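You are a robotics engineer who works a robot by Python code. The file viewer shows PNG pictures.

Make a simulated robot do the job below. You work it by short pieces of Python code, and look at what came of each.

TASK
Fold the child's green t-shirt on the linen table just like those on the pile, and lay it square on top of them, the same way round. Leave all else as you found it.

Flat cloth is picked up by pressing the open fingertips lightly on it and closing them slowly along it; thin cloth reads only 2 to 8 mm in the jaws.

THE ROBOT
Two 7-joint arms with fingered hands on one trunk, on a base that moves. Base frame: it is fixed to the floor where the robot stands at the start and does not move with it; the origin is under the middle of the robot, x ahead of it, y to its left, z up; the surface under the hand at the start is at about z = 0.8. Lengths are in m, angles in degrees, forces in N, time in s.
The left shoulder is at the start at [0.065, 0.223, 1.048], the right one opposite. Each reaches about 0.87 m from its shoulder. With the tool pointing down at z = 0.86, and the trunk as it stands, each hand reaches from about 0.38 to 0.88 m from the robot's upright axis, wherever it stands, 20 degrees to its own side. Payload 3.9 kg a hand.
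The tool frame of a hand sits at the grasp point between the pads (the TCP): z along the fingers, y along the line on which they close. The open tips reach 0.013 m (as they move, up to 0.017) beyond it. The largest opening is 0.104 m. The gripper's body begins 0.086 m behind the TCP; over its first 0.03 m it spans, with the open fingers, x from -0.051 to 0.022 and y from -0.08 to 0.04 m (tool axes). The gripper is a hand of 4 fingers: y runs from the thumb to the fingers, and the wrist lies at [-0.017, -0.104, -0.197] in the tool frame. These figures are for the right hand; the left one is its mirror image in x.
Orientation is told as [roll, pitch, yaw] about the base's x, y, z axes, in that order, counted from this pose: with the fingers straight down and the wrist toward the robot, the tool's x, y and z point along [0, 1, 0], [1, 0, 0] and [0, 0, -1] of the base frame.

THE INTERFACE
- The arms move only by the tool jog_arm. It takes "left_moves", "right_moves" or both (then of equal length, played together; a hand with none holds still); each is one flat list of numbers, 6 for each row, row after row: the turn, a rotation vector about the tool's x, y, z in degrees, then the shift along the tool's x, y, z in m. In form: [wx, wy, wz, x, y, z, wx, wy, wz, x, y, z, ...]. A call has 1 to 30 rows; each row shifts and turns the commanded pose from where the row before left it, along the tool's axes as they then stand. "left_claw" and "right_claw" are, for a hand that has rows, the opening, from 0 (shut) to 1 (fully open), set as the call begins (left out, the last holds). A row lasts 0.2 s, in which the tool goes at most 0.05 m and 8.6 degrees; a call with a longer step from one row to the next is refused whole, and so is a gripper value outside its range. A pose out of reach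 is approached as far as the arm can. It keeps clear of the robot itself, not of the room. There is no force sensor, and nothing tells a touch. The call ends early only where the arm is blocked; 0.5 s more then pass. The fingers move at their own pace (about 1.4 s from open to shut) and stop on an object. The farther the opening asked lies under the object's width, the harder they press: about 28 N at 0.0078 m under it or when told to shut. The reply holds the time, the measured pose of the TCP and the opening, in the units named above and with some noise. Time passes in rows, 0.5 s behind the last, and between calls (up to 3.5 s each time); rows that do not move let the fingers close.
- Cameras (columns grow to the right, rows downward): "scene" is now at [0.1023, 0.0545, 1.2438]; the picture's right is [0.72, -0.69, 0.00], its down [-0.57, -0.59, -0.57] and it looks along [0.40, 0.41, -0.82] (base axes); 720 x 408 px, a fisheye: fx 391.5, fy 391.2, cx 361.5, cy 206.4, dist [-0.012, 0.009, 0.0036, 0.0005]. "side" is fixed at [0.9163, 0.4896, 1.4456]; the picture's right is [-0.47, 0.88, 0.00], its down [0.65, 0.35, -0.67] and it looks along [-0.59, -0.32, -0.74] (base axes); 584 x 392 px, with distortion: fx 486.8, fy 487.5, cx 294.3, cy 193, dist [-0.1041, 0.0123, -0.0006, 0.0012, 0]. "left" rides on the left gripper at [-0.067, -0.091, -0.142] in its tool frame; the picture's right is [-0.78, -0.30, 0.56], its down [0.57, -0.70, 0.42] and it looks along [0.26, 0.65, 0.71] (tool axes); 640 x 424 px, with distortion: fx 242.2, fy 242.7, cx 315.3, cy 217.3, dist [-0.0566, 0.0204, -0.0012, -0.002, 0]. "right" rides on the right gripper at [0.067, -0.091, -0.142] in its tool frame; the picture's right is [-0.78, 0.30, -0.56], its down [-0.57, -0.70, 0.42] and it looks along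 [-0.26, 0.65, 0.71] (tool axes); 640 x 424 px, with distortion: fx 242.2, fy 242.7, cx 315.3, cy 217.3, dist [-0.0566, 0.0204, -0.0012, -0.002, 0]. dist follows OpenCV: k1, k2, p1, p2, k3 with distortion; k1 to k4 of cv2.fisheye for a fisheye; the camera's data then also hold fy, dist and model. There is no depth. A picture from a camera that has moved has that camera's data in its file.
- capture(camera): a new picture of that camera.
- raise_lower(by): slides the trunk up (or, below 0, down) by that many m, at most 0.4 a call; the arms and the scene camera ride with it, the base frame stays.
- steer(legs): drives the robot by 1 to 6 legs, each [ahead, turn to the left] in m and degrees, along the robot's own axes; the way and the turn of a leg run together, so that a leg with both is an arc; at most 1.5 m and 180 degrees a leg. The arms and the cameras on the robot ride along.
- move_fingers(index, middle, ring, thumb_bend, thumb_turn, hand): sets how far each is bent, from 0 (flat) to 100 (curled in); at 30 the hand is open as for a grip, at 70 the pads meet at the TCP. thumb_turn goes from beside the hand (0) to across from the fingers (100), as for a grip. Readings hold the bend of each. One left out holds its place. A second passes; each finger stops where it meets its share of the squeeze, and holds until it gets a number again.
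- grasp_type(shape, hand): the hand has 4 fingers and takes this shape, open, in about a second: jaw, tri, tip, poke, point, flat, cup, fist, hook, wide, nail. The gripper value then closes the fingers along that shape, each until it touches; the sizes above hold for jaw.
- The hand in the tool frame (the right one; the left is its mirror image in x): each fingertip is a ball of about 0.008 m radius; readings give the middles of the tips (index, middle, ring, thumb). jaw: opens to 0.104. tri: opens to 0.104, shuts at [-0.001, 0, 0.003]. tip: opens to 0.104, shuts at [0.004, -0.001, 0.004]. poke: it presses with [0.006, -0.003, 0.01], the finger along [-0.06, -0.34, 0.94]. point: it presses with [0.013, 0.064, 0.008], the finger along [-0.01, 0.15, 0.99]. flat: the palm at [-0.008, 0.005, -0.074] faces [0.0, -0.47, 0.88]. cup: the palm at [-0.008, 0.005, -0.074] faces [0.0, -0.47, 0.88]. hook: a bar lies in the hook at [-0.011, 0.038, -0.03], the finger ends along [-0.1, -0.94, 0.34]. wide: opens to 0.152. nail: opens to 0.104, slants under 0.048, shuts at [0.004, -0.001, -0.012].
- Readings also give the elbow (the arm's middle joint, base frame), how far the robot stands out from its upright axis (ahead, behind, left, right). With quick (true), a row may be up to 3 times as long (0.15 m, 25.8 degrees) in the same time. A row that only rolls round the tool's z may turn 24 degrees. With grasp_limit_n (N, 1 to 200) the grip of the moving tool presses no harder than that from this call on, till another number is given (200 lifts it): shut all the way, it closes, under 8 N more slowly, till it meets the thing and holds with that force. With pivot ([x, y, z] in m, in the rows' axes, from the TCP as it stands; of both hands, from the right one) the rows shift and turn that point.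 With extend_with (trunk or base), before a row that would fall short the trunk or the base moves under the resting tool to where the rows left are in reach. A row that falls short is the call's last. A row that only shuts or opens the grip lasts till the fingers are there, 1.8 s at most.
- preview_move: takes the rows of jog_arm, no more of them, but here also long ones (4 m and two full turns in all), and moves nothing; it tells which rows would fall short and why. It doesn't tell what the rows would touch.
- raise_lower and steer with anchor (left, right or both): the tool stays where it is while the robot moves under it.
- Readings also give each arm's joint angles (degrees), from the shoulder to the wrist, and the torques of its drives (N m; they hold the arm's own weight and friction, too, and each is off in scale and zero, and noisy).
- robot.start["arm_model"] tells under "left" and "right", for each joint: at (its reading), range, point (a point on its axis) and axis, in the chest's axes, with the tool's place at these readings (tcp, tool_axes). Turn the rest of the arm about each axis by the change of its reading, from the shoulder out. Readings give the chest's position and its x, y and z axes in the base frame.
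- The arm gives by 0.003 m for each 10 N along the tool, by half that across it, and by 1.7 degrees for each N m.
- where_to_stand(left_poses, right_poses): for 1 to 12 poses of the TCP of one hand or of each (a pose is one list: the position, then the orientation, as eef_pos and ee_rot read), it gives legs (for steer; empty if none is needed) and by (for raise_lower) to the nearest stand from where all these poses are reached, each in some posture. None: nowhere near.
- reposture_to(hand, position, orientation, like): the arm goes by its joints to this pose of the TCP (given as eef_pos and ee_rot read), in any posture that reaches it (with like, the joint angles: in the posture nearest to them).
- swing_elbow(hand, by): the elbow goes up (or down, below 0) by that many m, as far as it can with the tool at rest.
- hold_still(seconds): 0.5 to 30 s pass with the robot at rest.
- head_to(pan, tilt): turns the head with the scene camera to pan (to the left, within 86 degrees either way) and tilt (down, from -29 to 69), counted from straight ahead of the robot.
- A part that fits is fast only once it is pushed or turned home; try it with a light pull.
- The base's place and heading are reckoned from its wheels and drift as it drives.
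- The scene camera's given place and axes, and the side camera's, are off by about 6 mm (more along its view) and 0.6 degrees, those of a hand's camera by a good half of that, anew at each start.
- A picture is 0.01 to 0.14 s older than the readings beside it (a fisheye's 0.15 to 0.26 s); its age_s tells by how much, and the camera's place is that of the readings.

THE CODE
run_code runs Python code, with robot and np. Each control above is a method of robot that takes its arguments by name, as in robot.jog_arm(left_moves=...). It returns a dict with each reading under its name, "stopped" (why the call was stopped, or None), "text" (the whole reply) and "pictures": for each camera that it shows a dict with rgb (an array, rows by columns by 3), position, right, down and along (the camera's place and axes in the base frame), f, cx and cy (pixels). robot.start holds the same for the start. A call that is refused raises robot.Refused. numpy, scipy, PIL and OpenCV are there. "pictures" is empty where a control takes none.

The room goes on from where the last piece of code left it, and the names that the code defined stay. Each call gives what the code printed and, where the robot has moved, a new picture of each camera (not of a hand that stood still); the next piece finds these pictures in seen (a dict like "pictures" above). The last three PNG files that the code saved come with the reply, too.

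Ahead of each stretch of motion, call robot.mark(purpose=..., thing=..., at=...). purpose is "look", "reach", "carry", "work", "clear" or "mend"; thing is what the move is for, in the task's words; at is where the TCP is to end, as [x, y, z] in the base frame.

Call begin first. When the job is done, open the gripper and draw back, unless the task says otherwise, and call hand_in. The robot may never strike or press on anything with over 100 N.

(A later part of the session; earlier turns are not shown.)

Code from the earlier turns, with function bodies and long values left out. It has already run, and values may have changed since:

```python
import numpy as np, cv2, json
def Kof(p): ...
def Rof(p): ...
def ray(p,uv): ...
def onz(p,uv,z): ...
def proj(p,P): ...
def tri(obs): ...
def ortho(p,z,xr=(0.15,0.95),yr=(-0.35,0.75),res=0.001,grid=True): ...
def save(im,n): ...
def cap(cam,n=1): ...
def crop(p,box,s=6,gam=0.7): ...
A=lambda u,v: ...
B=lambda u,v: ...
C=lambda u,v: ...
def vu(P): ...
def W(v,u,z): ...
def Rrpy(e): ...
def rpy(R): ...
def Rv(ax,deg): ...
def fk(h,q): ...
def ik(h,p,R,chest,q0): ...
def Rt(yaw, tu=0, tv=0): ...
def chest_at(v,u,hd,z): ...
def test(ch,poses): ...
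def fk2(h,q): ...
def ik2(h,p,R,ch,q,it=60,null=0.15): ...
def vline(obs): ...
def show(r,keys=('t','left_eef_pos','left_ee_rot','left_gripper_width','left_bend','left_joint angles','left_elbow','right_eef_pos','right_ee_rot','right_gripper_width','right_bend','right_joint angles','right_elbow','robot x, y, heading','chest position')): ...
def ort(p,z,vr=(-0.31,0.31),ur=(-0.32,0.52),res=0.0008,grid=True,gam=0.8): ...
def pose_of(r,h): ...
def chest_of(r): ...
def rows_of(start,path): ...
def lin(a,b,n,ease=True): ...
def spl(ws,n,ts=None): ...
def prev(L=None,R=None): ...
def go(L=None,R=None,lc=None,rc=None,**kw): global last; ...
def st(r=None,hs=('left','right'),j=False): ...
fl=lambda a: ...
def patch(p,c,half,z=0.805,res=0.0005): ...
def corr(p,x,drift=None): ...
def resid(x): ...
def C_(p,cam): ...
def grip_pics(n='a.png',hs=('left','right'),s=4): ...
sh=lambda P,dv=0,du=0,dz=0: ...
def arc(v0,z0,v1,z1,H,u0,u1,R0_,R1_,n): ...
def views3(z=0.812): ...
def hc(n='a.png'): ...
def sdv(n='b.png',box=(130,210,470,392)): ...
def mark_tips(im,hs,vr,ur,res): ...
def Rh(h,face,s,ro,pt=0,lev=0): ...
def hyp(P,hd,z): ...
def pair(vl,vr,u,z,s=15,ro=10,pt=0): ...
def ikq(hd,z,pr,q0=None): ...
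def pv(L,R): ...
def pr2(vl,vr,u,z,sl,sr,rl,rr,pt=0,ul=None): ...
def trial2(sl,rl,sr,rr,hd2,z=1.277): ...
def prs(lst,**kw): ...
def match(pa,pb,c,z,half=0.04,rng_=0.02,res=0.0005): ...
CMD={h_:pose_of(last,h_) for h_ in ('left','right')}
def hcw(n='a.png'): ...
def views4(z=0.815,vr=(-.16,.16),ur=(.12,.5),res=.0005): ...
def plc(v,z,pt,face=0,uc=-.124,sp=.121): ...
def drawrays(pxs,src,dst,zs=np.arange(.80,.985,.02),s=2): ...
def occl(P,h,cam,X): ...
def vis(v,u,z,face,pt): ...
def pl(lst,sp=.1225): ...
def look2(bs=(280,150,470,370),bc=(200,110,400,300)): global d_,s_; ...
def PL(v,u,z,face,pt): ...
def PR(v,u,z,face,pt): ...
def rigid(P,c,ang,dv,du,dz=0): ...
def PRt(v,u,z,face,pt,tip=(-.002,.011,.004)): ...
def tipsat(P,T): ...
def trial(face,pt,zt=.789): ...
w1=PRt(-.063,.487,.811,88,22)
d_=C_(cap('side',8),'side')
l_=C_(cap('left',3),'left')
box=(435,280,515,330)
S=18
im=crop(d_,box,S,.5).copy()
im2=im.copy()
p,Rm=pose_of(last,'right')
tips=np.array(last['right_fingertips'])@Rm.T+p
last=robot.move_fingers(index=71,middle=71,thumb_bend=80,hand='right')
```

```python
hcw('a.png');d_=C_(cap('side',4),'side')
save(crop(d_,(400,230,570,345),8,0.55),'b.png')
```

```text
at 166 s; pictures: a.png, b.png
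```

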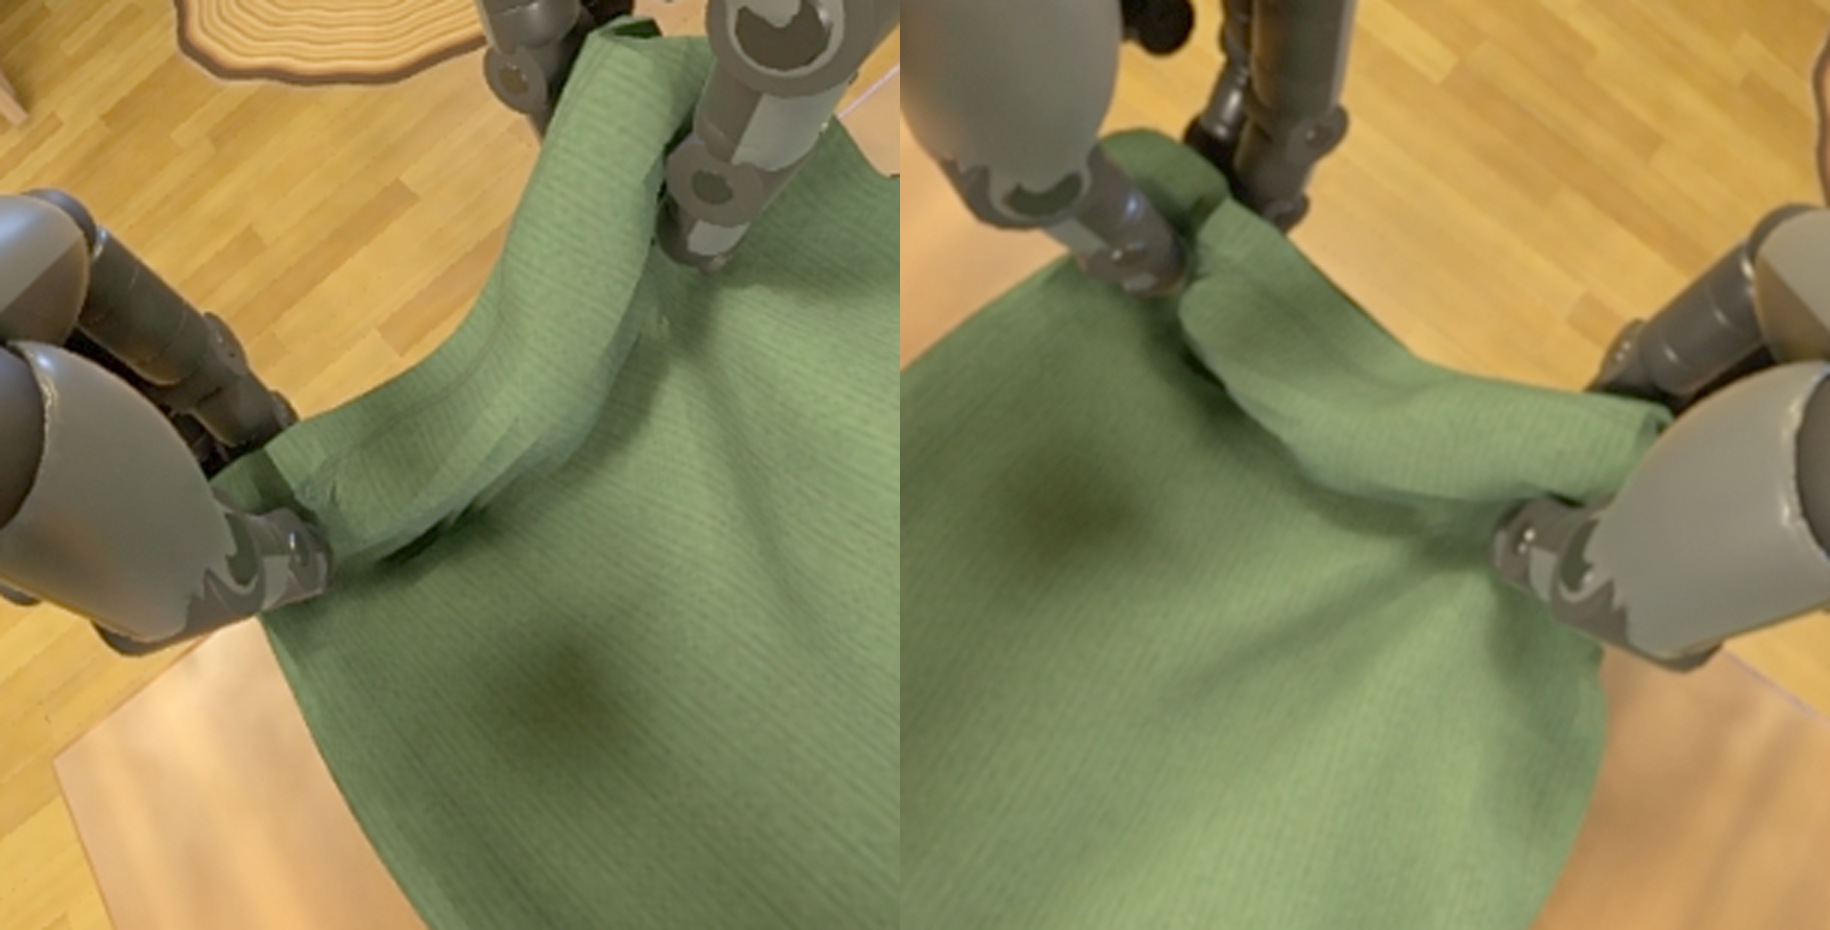

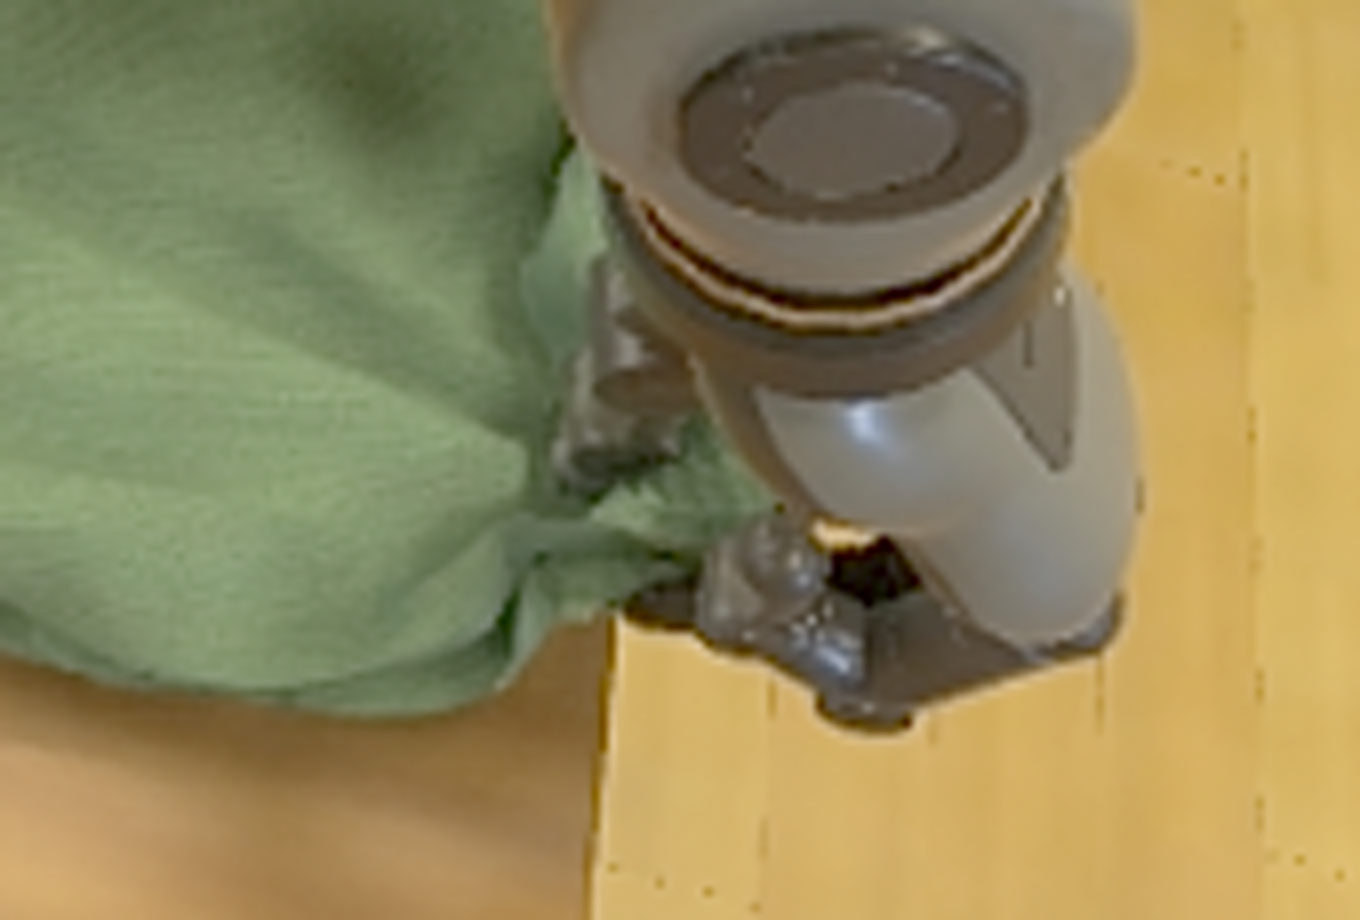

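```python
last=robot.move_fingers(thumb_turn=100,middle=76,hand='right')
st(hs=('right',));print(last['right_fingertips'])
hcw('a.png');d_=C_(cap('side',4),'side')
save(crop(d_,(400,230,570,345),8,0.55),'b.png')
```

```text
right vuz [-0.0644  0.4674  0.8382] err mm [-1.1  0.4 -1.4] rot err [-0.2  0.2  0.2] w 0.0054 bend [63.0, 71.0, 95.0, 72.0, 99.0]
    tips [[-0.0741, 0.4782, 0.8305], [-0.0544, 0.4741, 0.8341], [-0.028, 0.4803, 0.8872], [-0.0697, 0.4609, 0.8399]]
[[0.0078, 0.0136, 0.0047], [-0.0109, 0.0066, 0.0005], [-0.0299, -0.0073, -0.0543], [0.0058, -0.0061, 0.0011]]
at 167 s; pictures: scene, side, a.png, b.png
```

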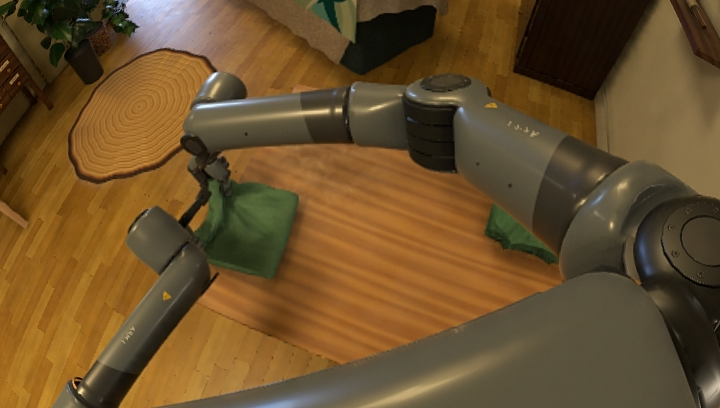

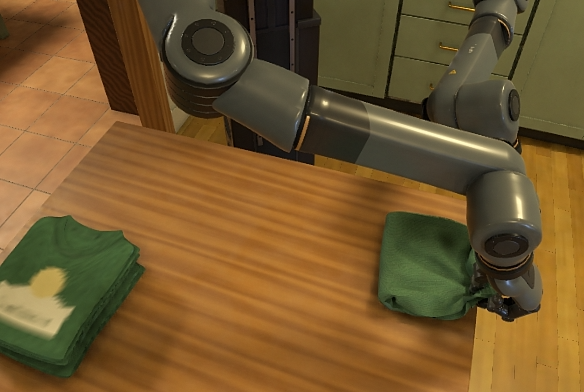

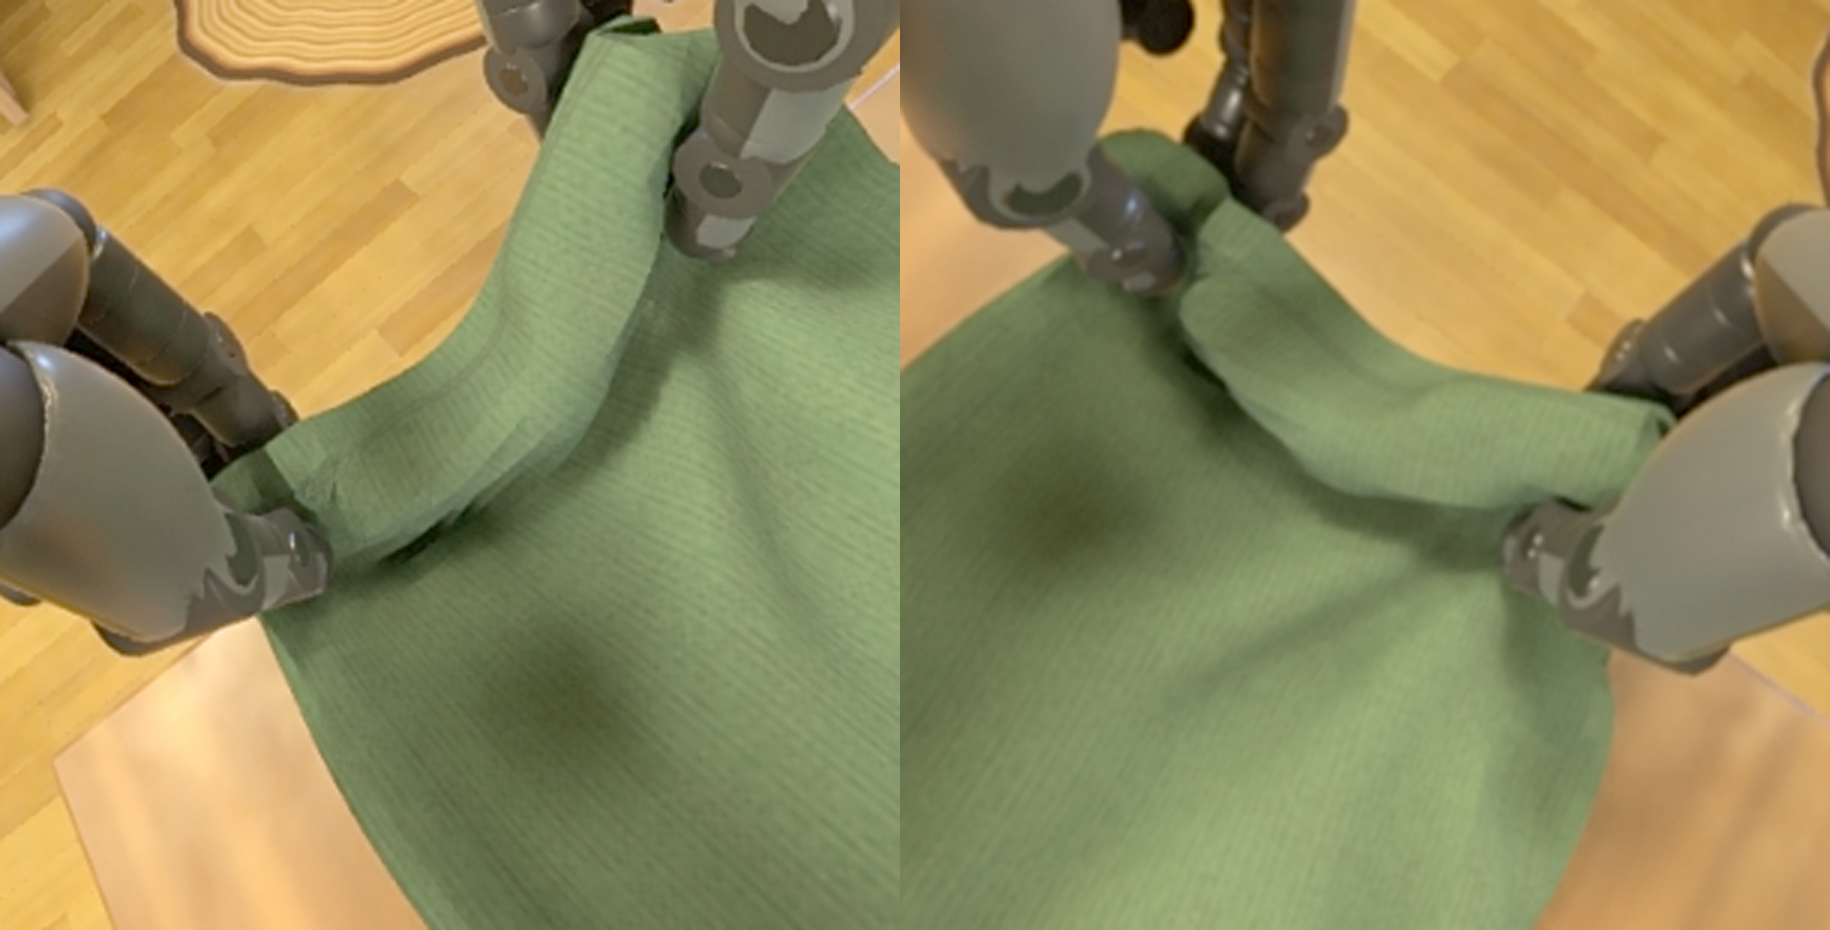

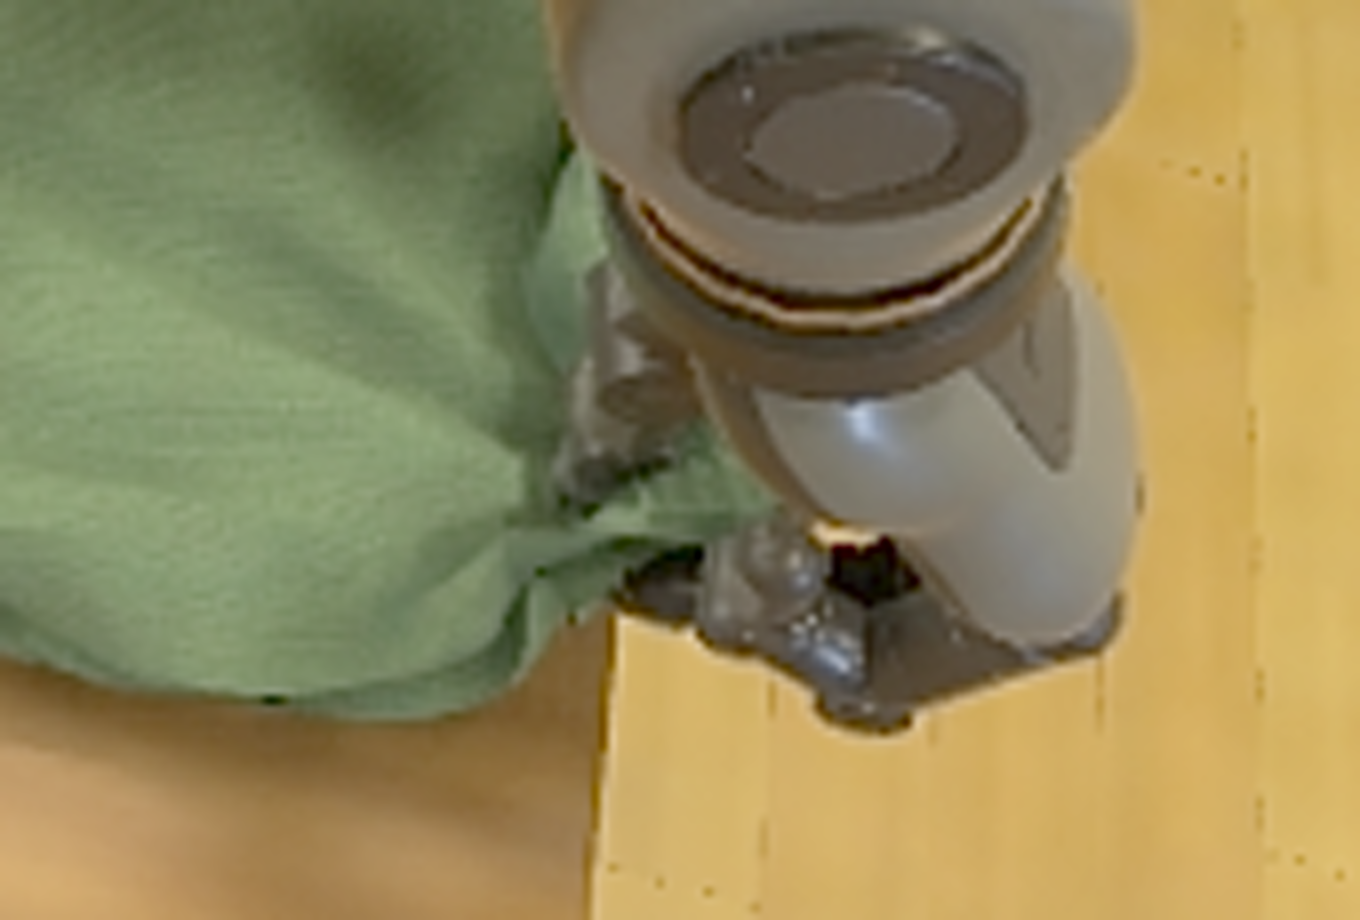

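```python
wl,wr=pl([(-.124,.452,.868,84,8),(-.124,.415,.908,72,-8)],sp=.119)
L=spl(wl,9);R=spl(wr,9)
pv(L,R)
robot.mark(purpose='carry',thing="folded green t-shirt, to the pile",at=fl(W(-.124,.415,.908)))
go(L=L,R=R)
st();look2(bs=(350,160,530,340),bc=(170,150,350,310));hcw('c.png')
```

```text
['every row is in reach']
left vuz [-0.1802  0.4325  0.9075] err mm [ 0.5 -0.8 -0.5] rot err [ 0.1 -0.2  0.2] w 0.0 bend [68.0, 70.0, 100.0, 69.0, 100.0]
    tips [[-0.1687, 0.4366, 0.9054], [-0.1851, 0.445, 0.9029], [-0.2146, 0.4414, 0.9686], [-0.1855, 0.4239, 0.9031]]
right vuz [-0.0678  0.3984  0.9058] err mm [-0.7  1.7 -2.2] rot err [-0.2 -0.1  0.2] w 0.0053 bend [63.0, 72.0, 95.0, 69.0, 99.0]
    tips [[-0.0732, 0.4138, 0.9037], [-0.0556, 0.4022, 0.9064], [-0.0368, 0.3776, 0.9558], [-0.0747, 0.3937, 0.9043]]
at 170 s; pictures: scene, right, left, side, a.png, b.png, c.png
```

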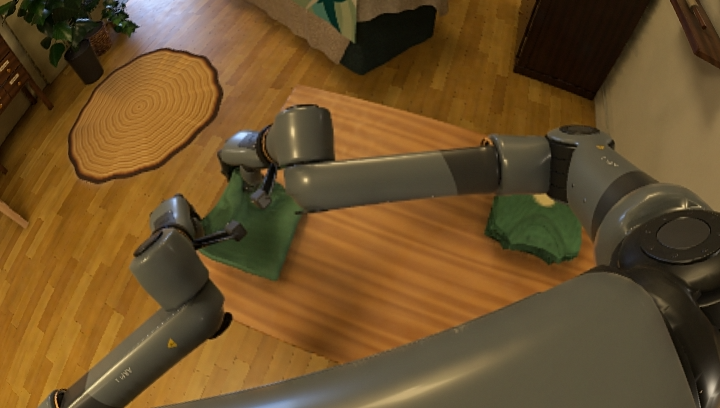

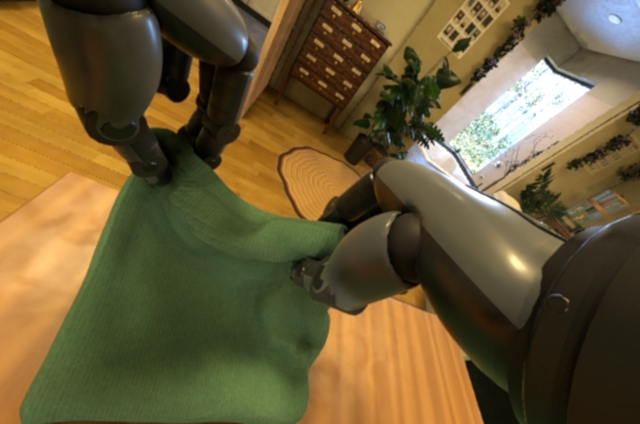

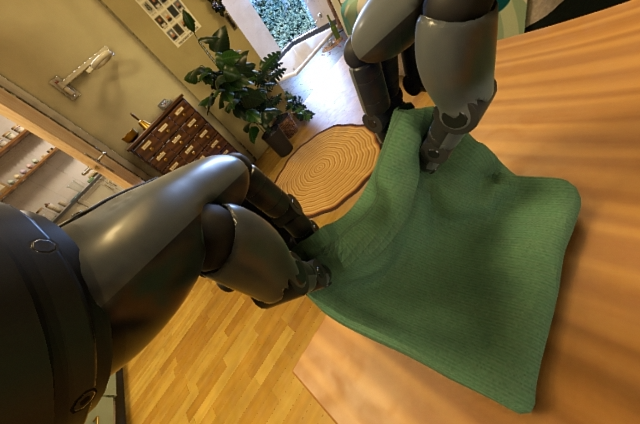

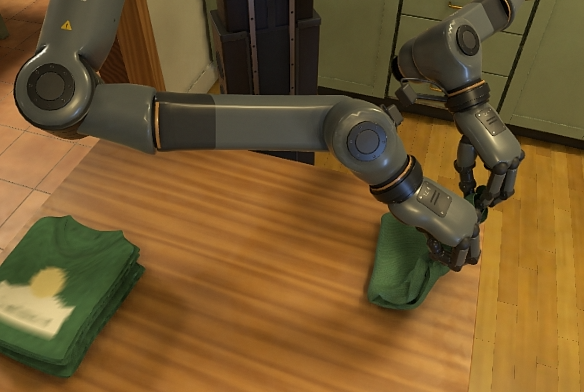

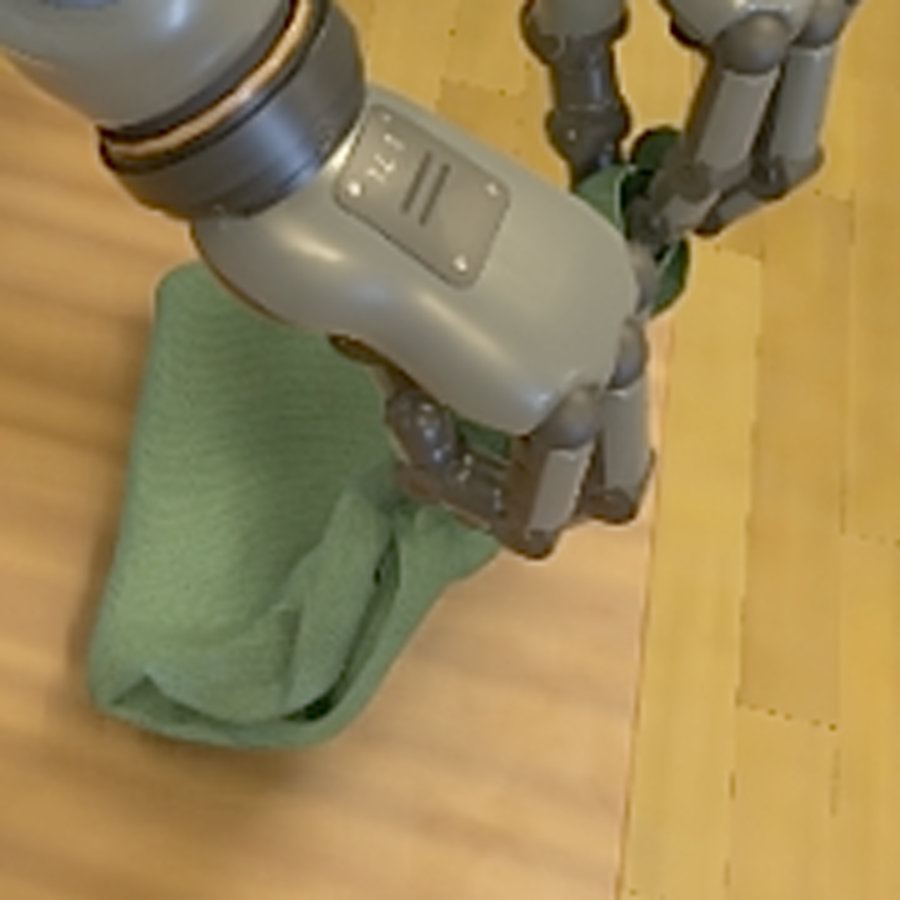

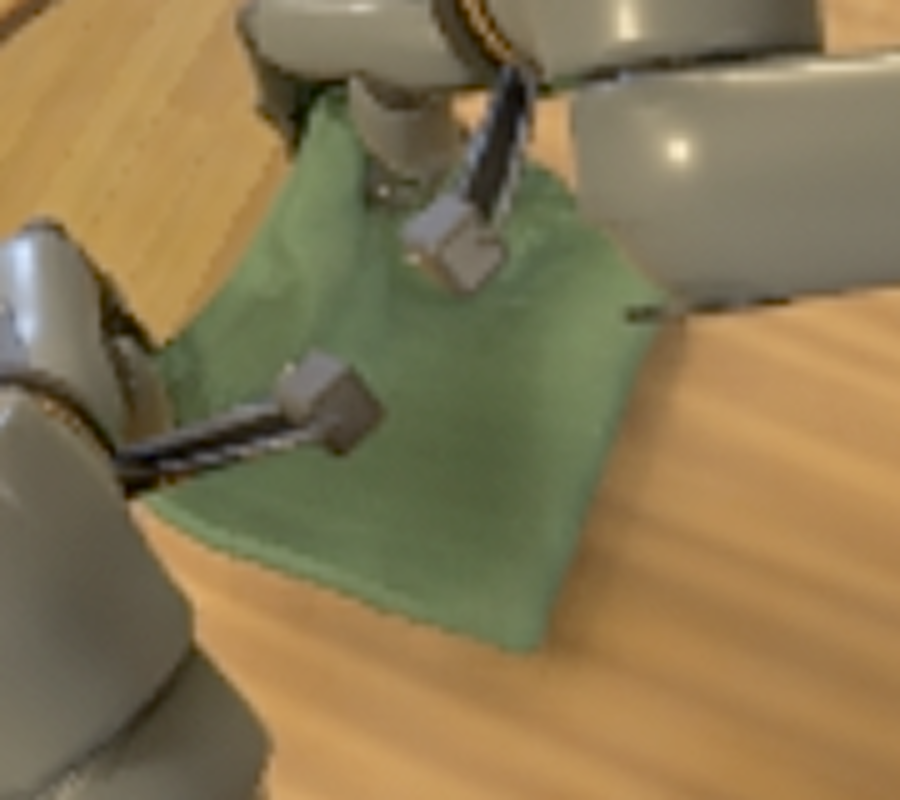

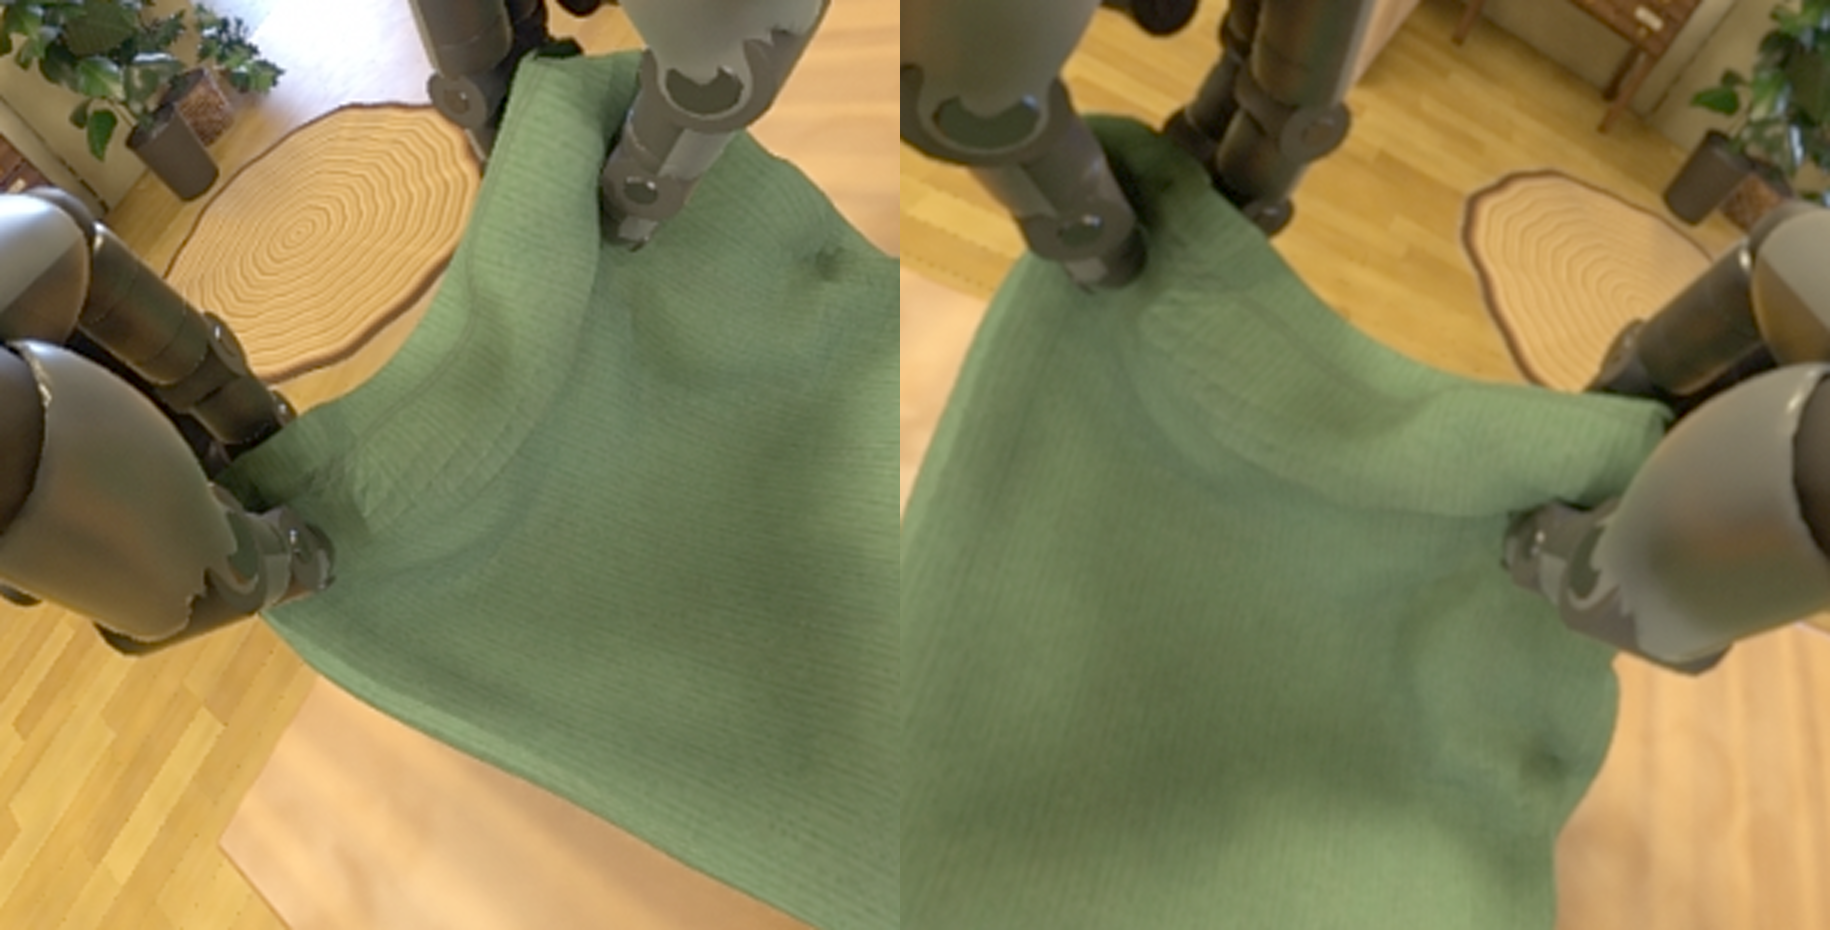

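```python
def pl(lst,sp=.119,dzr=0):
    P=[plc(v,z,pt,face,uc=u,sp=sp) for v,u,z,face,pt in lst];n=len(P)
    return [CMD['left']]+[p_[0] for p_ in P],[CMD['right']]+[sh(p_[1],0,0,dzr) for p_ in P]
wl,wr=pl([(-.112,.385,.955,66,-8),(-.085,.36,1.01,58,-6),(-.055,.35,1.07,50,-4)],dzr=-.008)
L=spl(wl,13);R=spl(wr,13);pv(L,R)
print(vis(-.112,.385,.955,66,-8),vis(-.085,.36,1.01,58,-6),vis(-.055,.35,1.07,50,-4))
st(j=True)
```

```text
['every row is in reach']
['........OO', 'OOOOO..OOO', 'OOOOOOOOOO'] ['..O.....OO', 'OOOOOOOOOO', 'OOOOOOOOOO'] ['..OOOO..OO', 'OOOOOOOOOO', 'OOOOOOOOOO']
left vuz [-0.1802  0.4325  0.9075] err mm [ 0.5 -0.8 -0.5] rot err [ 0.1 -0.2  0.2] w 0.0 bend [68.0, 70.0, 100.0, 69.0, 100.0]
    tips [[-0.1687, 0.4366, 0.9054], [-0.1851, 0.445, 0.9029], [-0.2146, 0.4414, 0.9686], [-0.1855, 0.4239, 0.9031]]
    q [2.2, 50.4, -52.9, 131.7, -14.6, -81.2, 88.2] tq [6.93, 2.91, 4.67, 7.47, -1.55, 0.24, -0.01] elbow [-0.0523, 0.4395, 1.0793] chest z 1.2773
right vuz [-0.0678  0.3984  0.9058] err mm [-0.7  1.7 -2.2] rot err [-0.2 -0.1  0.2] w 0.0053 bend [63.0, 72.0, 95.0, 69.0, 99.0]
    tips [[-0.0732, 0.4138, 0.9037], [-0.0556, 0.4022, 0.9064], [-0.0368, 0.3776, 0.9558], [-0.0747, 0.3937, 0.9043]]
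    q [40.2, 38.0, -70.9, 109.5, 21.2, -46.8, 48.5] tq [14.36, 0.79, 7.42, 5.91, -1.0, 0.98, -0.07] elbow [0.6381, 0.025, 1.1051] chest z 1.2773
at 170 s; pictures: scene, side
```

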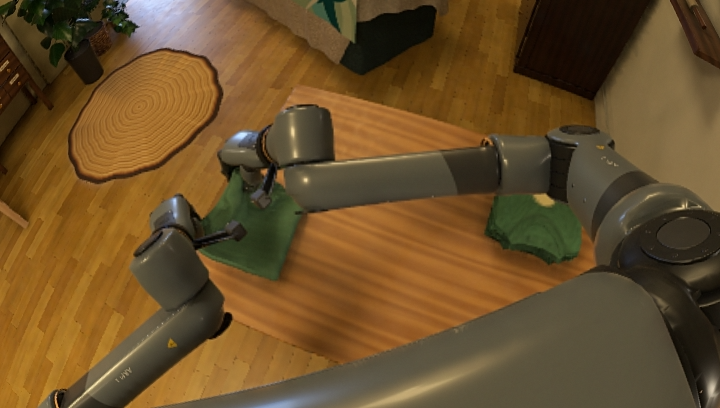

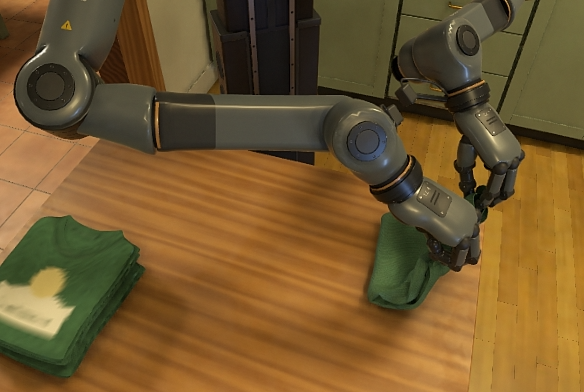

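```python
robot.mark(purpose='carry',thing="folded green t-shirt, to the pile",at=fl(W(-.055,.35,1.07)))
go(L=L[:6],R=R[:6])
st();look2(bs=(330,130,510,330),bc=(170,130,350,310))
```

```text
left vuz [-0.1594  0.4011  0.9754] err mm [-2.4 -0.8  1.3] rot err [-0.2 -0.1  0.1] w 0.0 bend [68.0, 70.0, 100.0, 69.0, 100.0]
    tips [[-0.1475, 0.4033, 0.9732], [-0.1624, 0.4141, 0.9707], [-0.1919, 0.4155, 1.0365], [-0.1654, 0.3927, 0.972]]
right vuz [-0.0513  0.3482  0.9622] err mm [-0.7  0.  -3.1] rot err [-0.3  0.1  0. ] w 0.0053 bend [63.0, 72.0, 95.0, 69.0, 99.0]
    tips [[-0.0543, 0.3641, 0.96], [-0.0386, 0.35, 0.9627], [-0.0234, 0.3232, 1.0122], [-0.0589, 0.3445, 0.9608]]
at 173 s; pictures: scene, right, left, side, a.png, b.png
```

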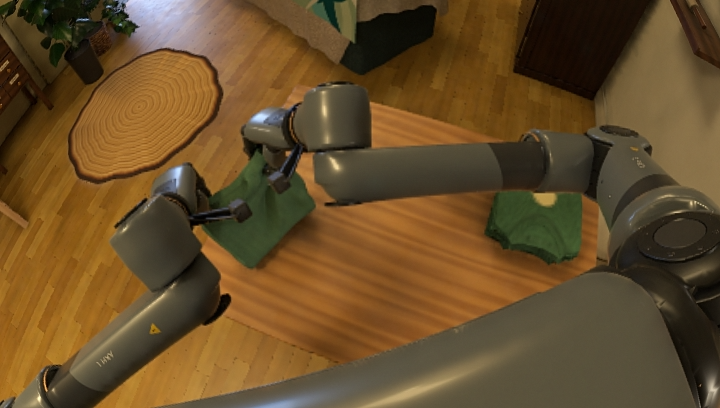

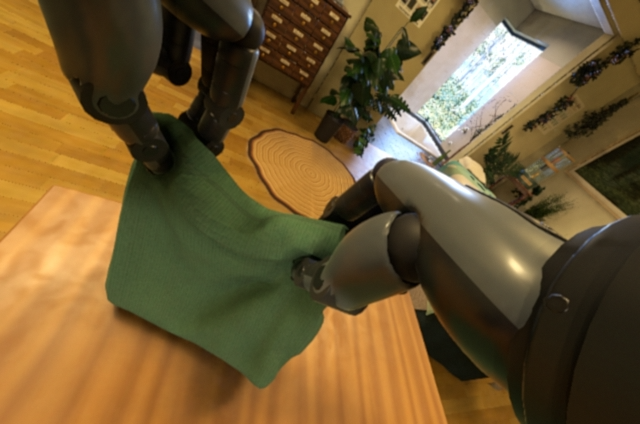

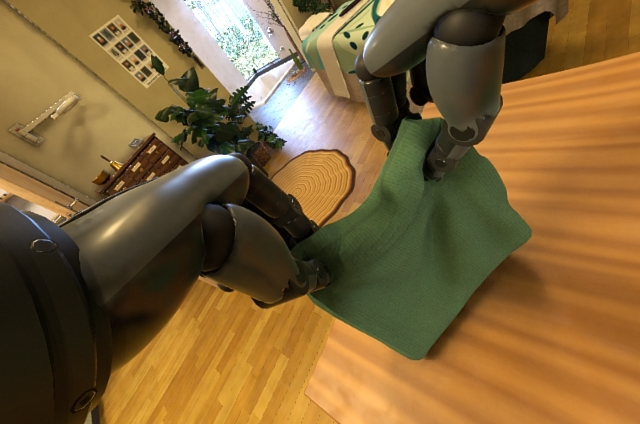

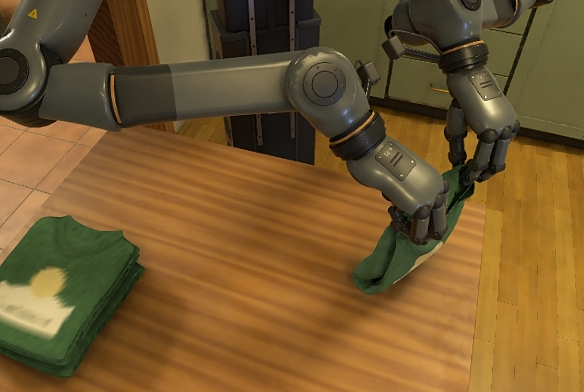

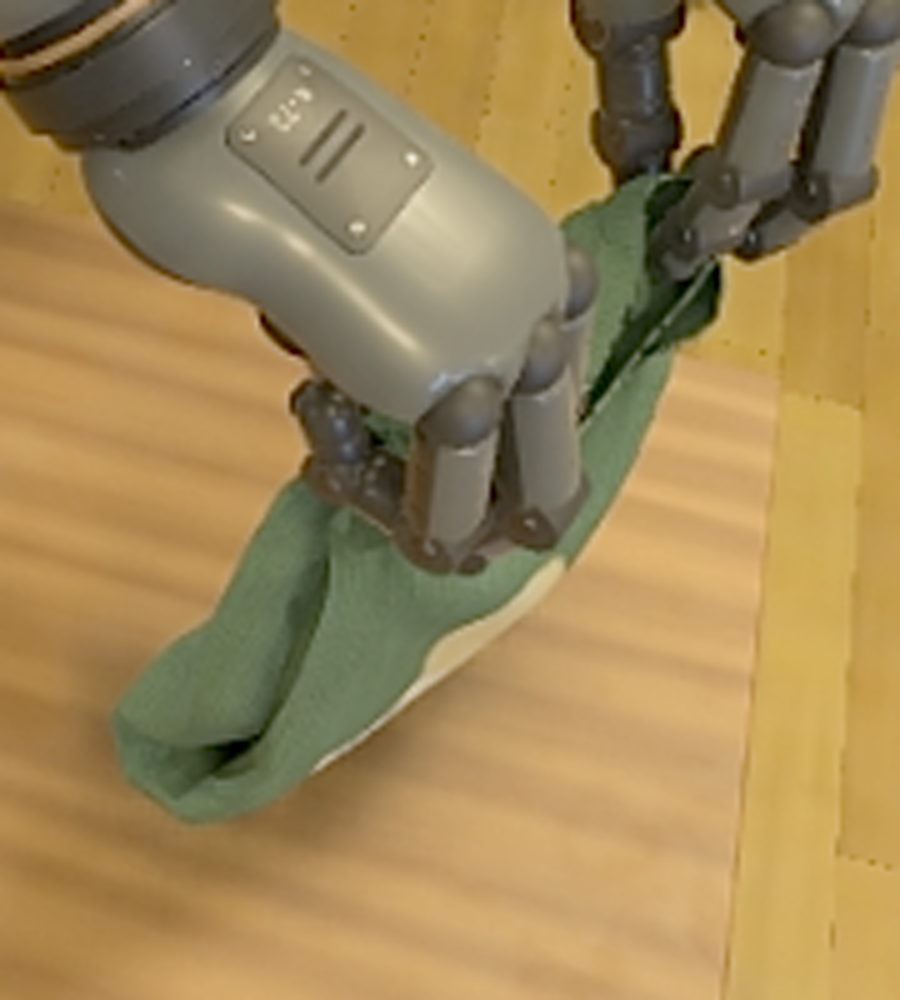

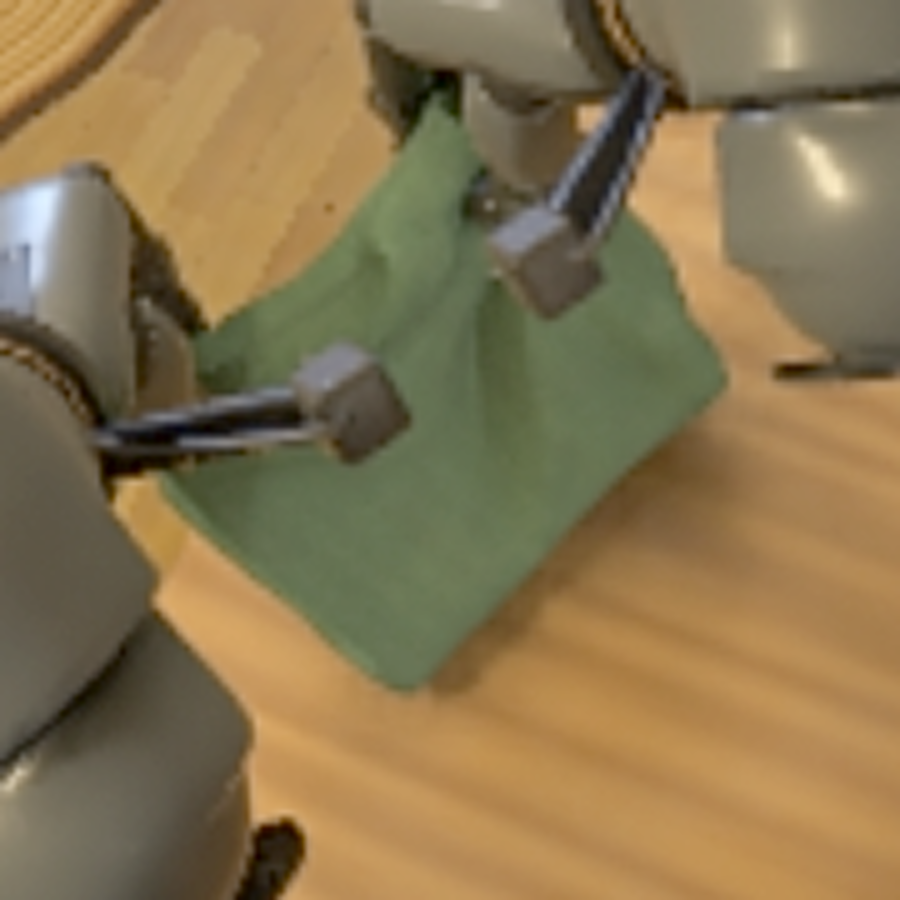

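```python
go(L=L[6:],R=R[6:])
st(j=True);look2(bs=(300,70,520,330),bc=(170,100,380,310));hcw('c.png')
```

```text
left vuz [-0.0989  0.3882  1.0685] err mm [ 1.6  0.2 -1.5] rot err [-0.  -0.3  0.3] w 0.0 bend [69.0, 70.0, 100.0, 69.0, 100.0]
    tips [[-0.0868, 0.3873, 1.0657], [-0.099, 0.4013, 1.0632], [-0.125, 0.4125, 1.1295], [-0.1068, 0.3812, 1.0657]]
    q [26.0, 42.9, -41.5, 140.5, 18.9, -95.7, 65.4] tq [12.81, 1.92, 5.31, 5.26, -1.56, 0.37, -0.04] elbow [0.0557, 0.5023, 1.0874] chest z 1.2783
right vuz [-0.01    0.3117  1.0614] err mm [-0.6 -0.1 -0.6] rot err [ 0.1 -0.1  0.1] w 0.0054 bend [63.0, 72.0, 95.0, 69.0, 99.0]
    tips [[-0.0093, 0.3278, 1.0584], [0.0028, 0.3107, 1.0614], [0.0133, 0.2837, 1.112], [-0.0173, 0.309, 1.0606]]
    q [42.4, 54.9, -53.2, 134.7, 34.5, -74.6, 63.8] tq [12.96, 2.94, 7.01, 4.23, -1.29, 0.61, 0.01] elbow [0.6755, -0.0269, 1.1684] chest z 1.2783
at 175 s; pictures: scene, right, left, side, a.png, b.png, c.png
```

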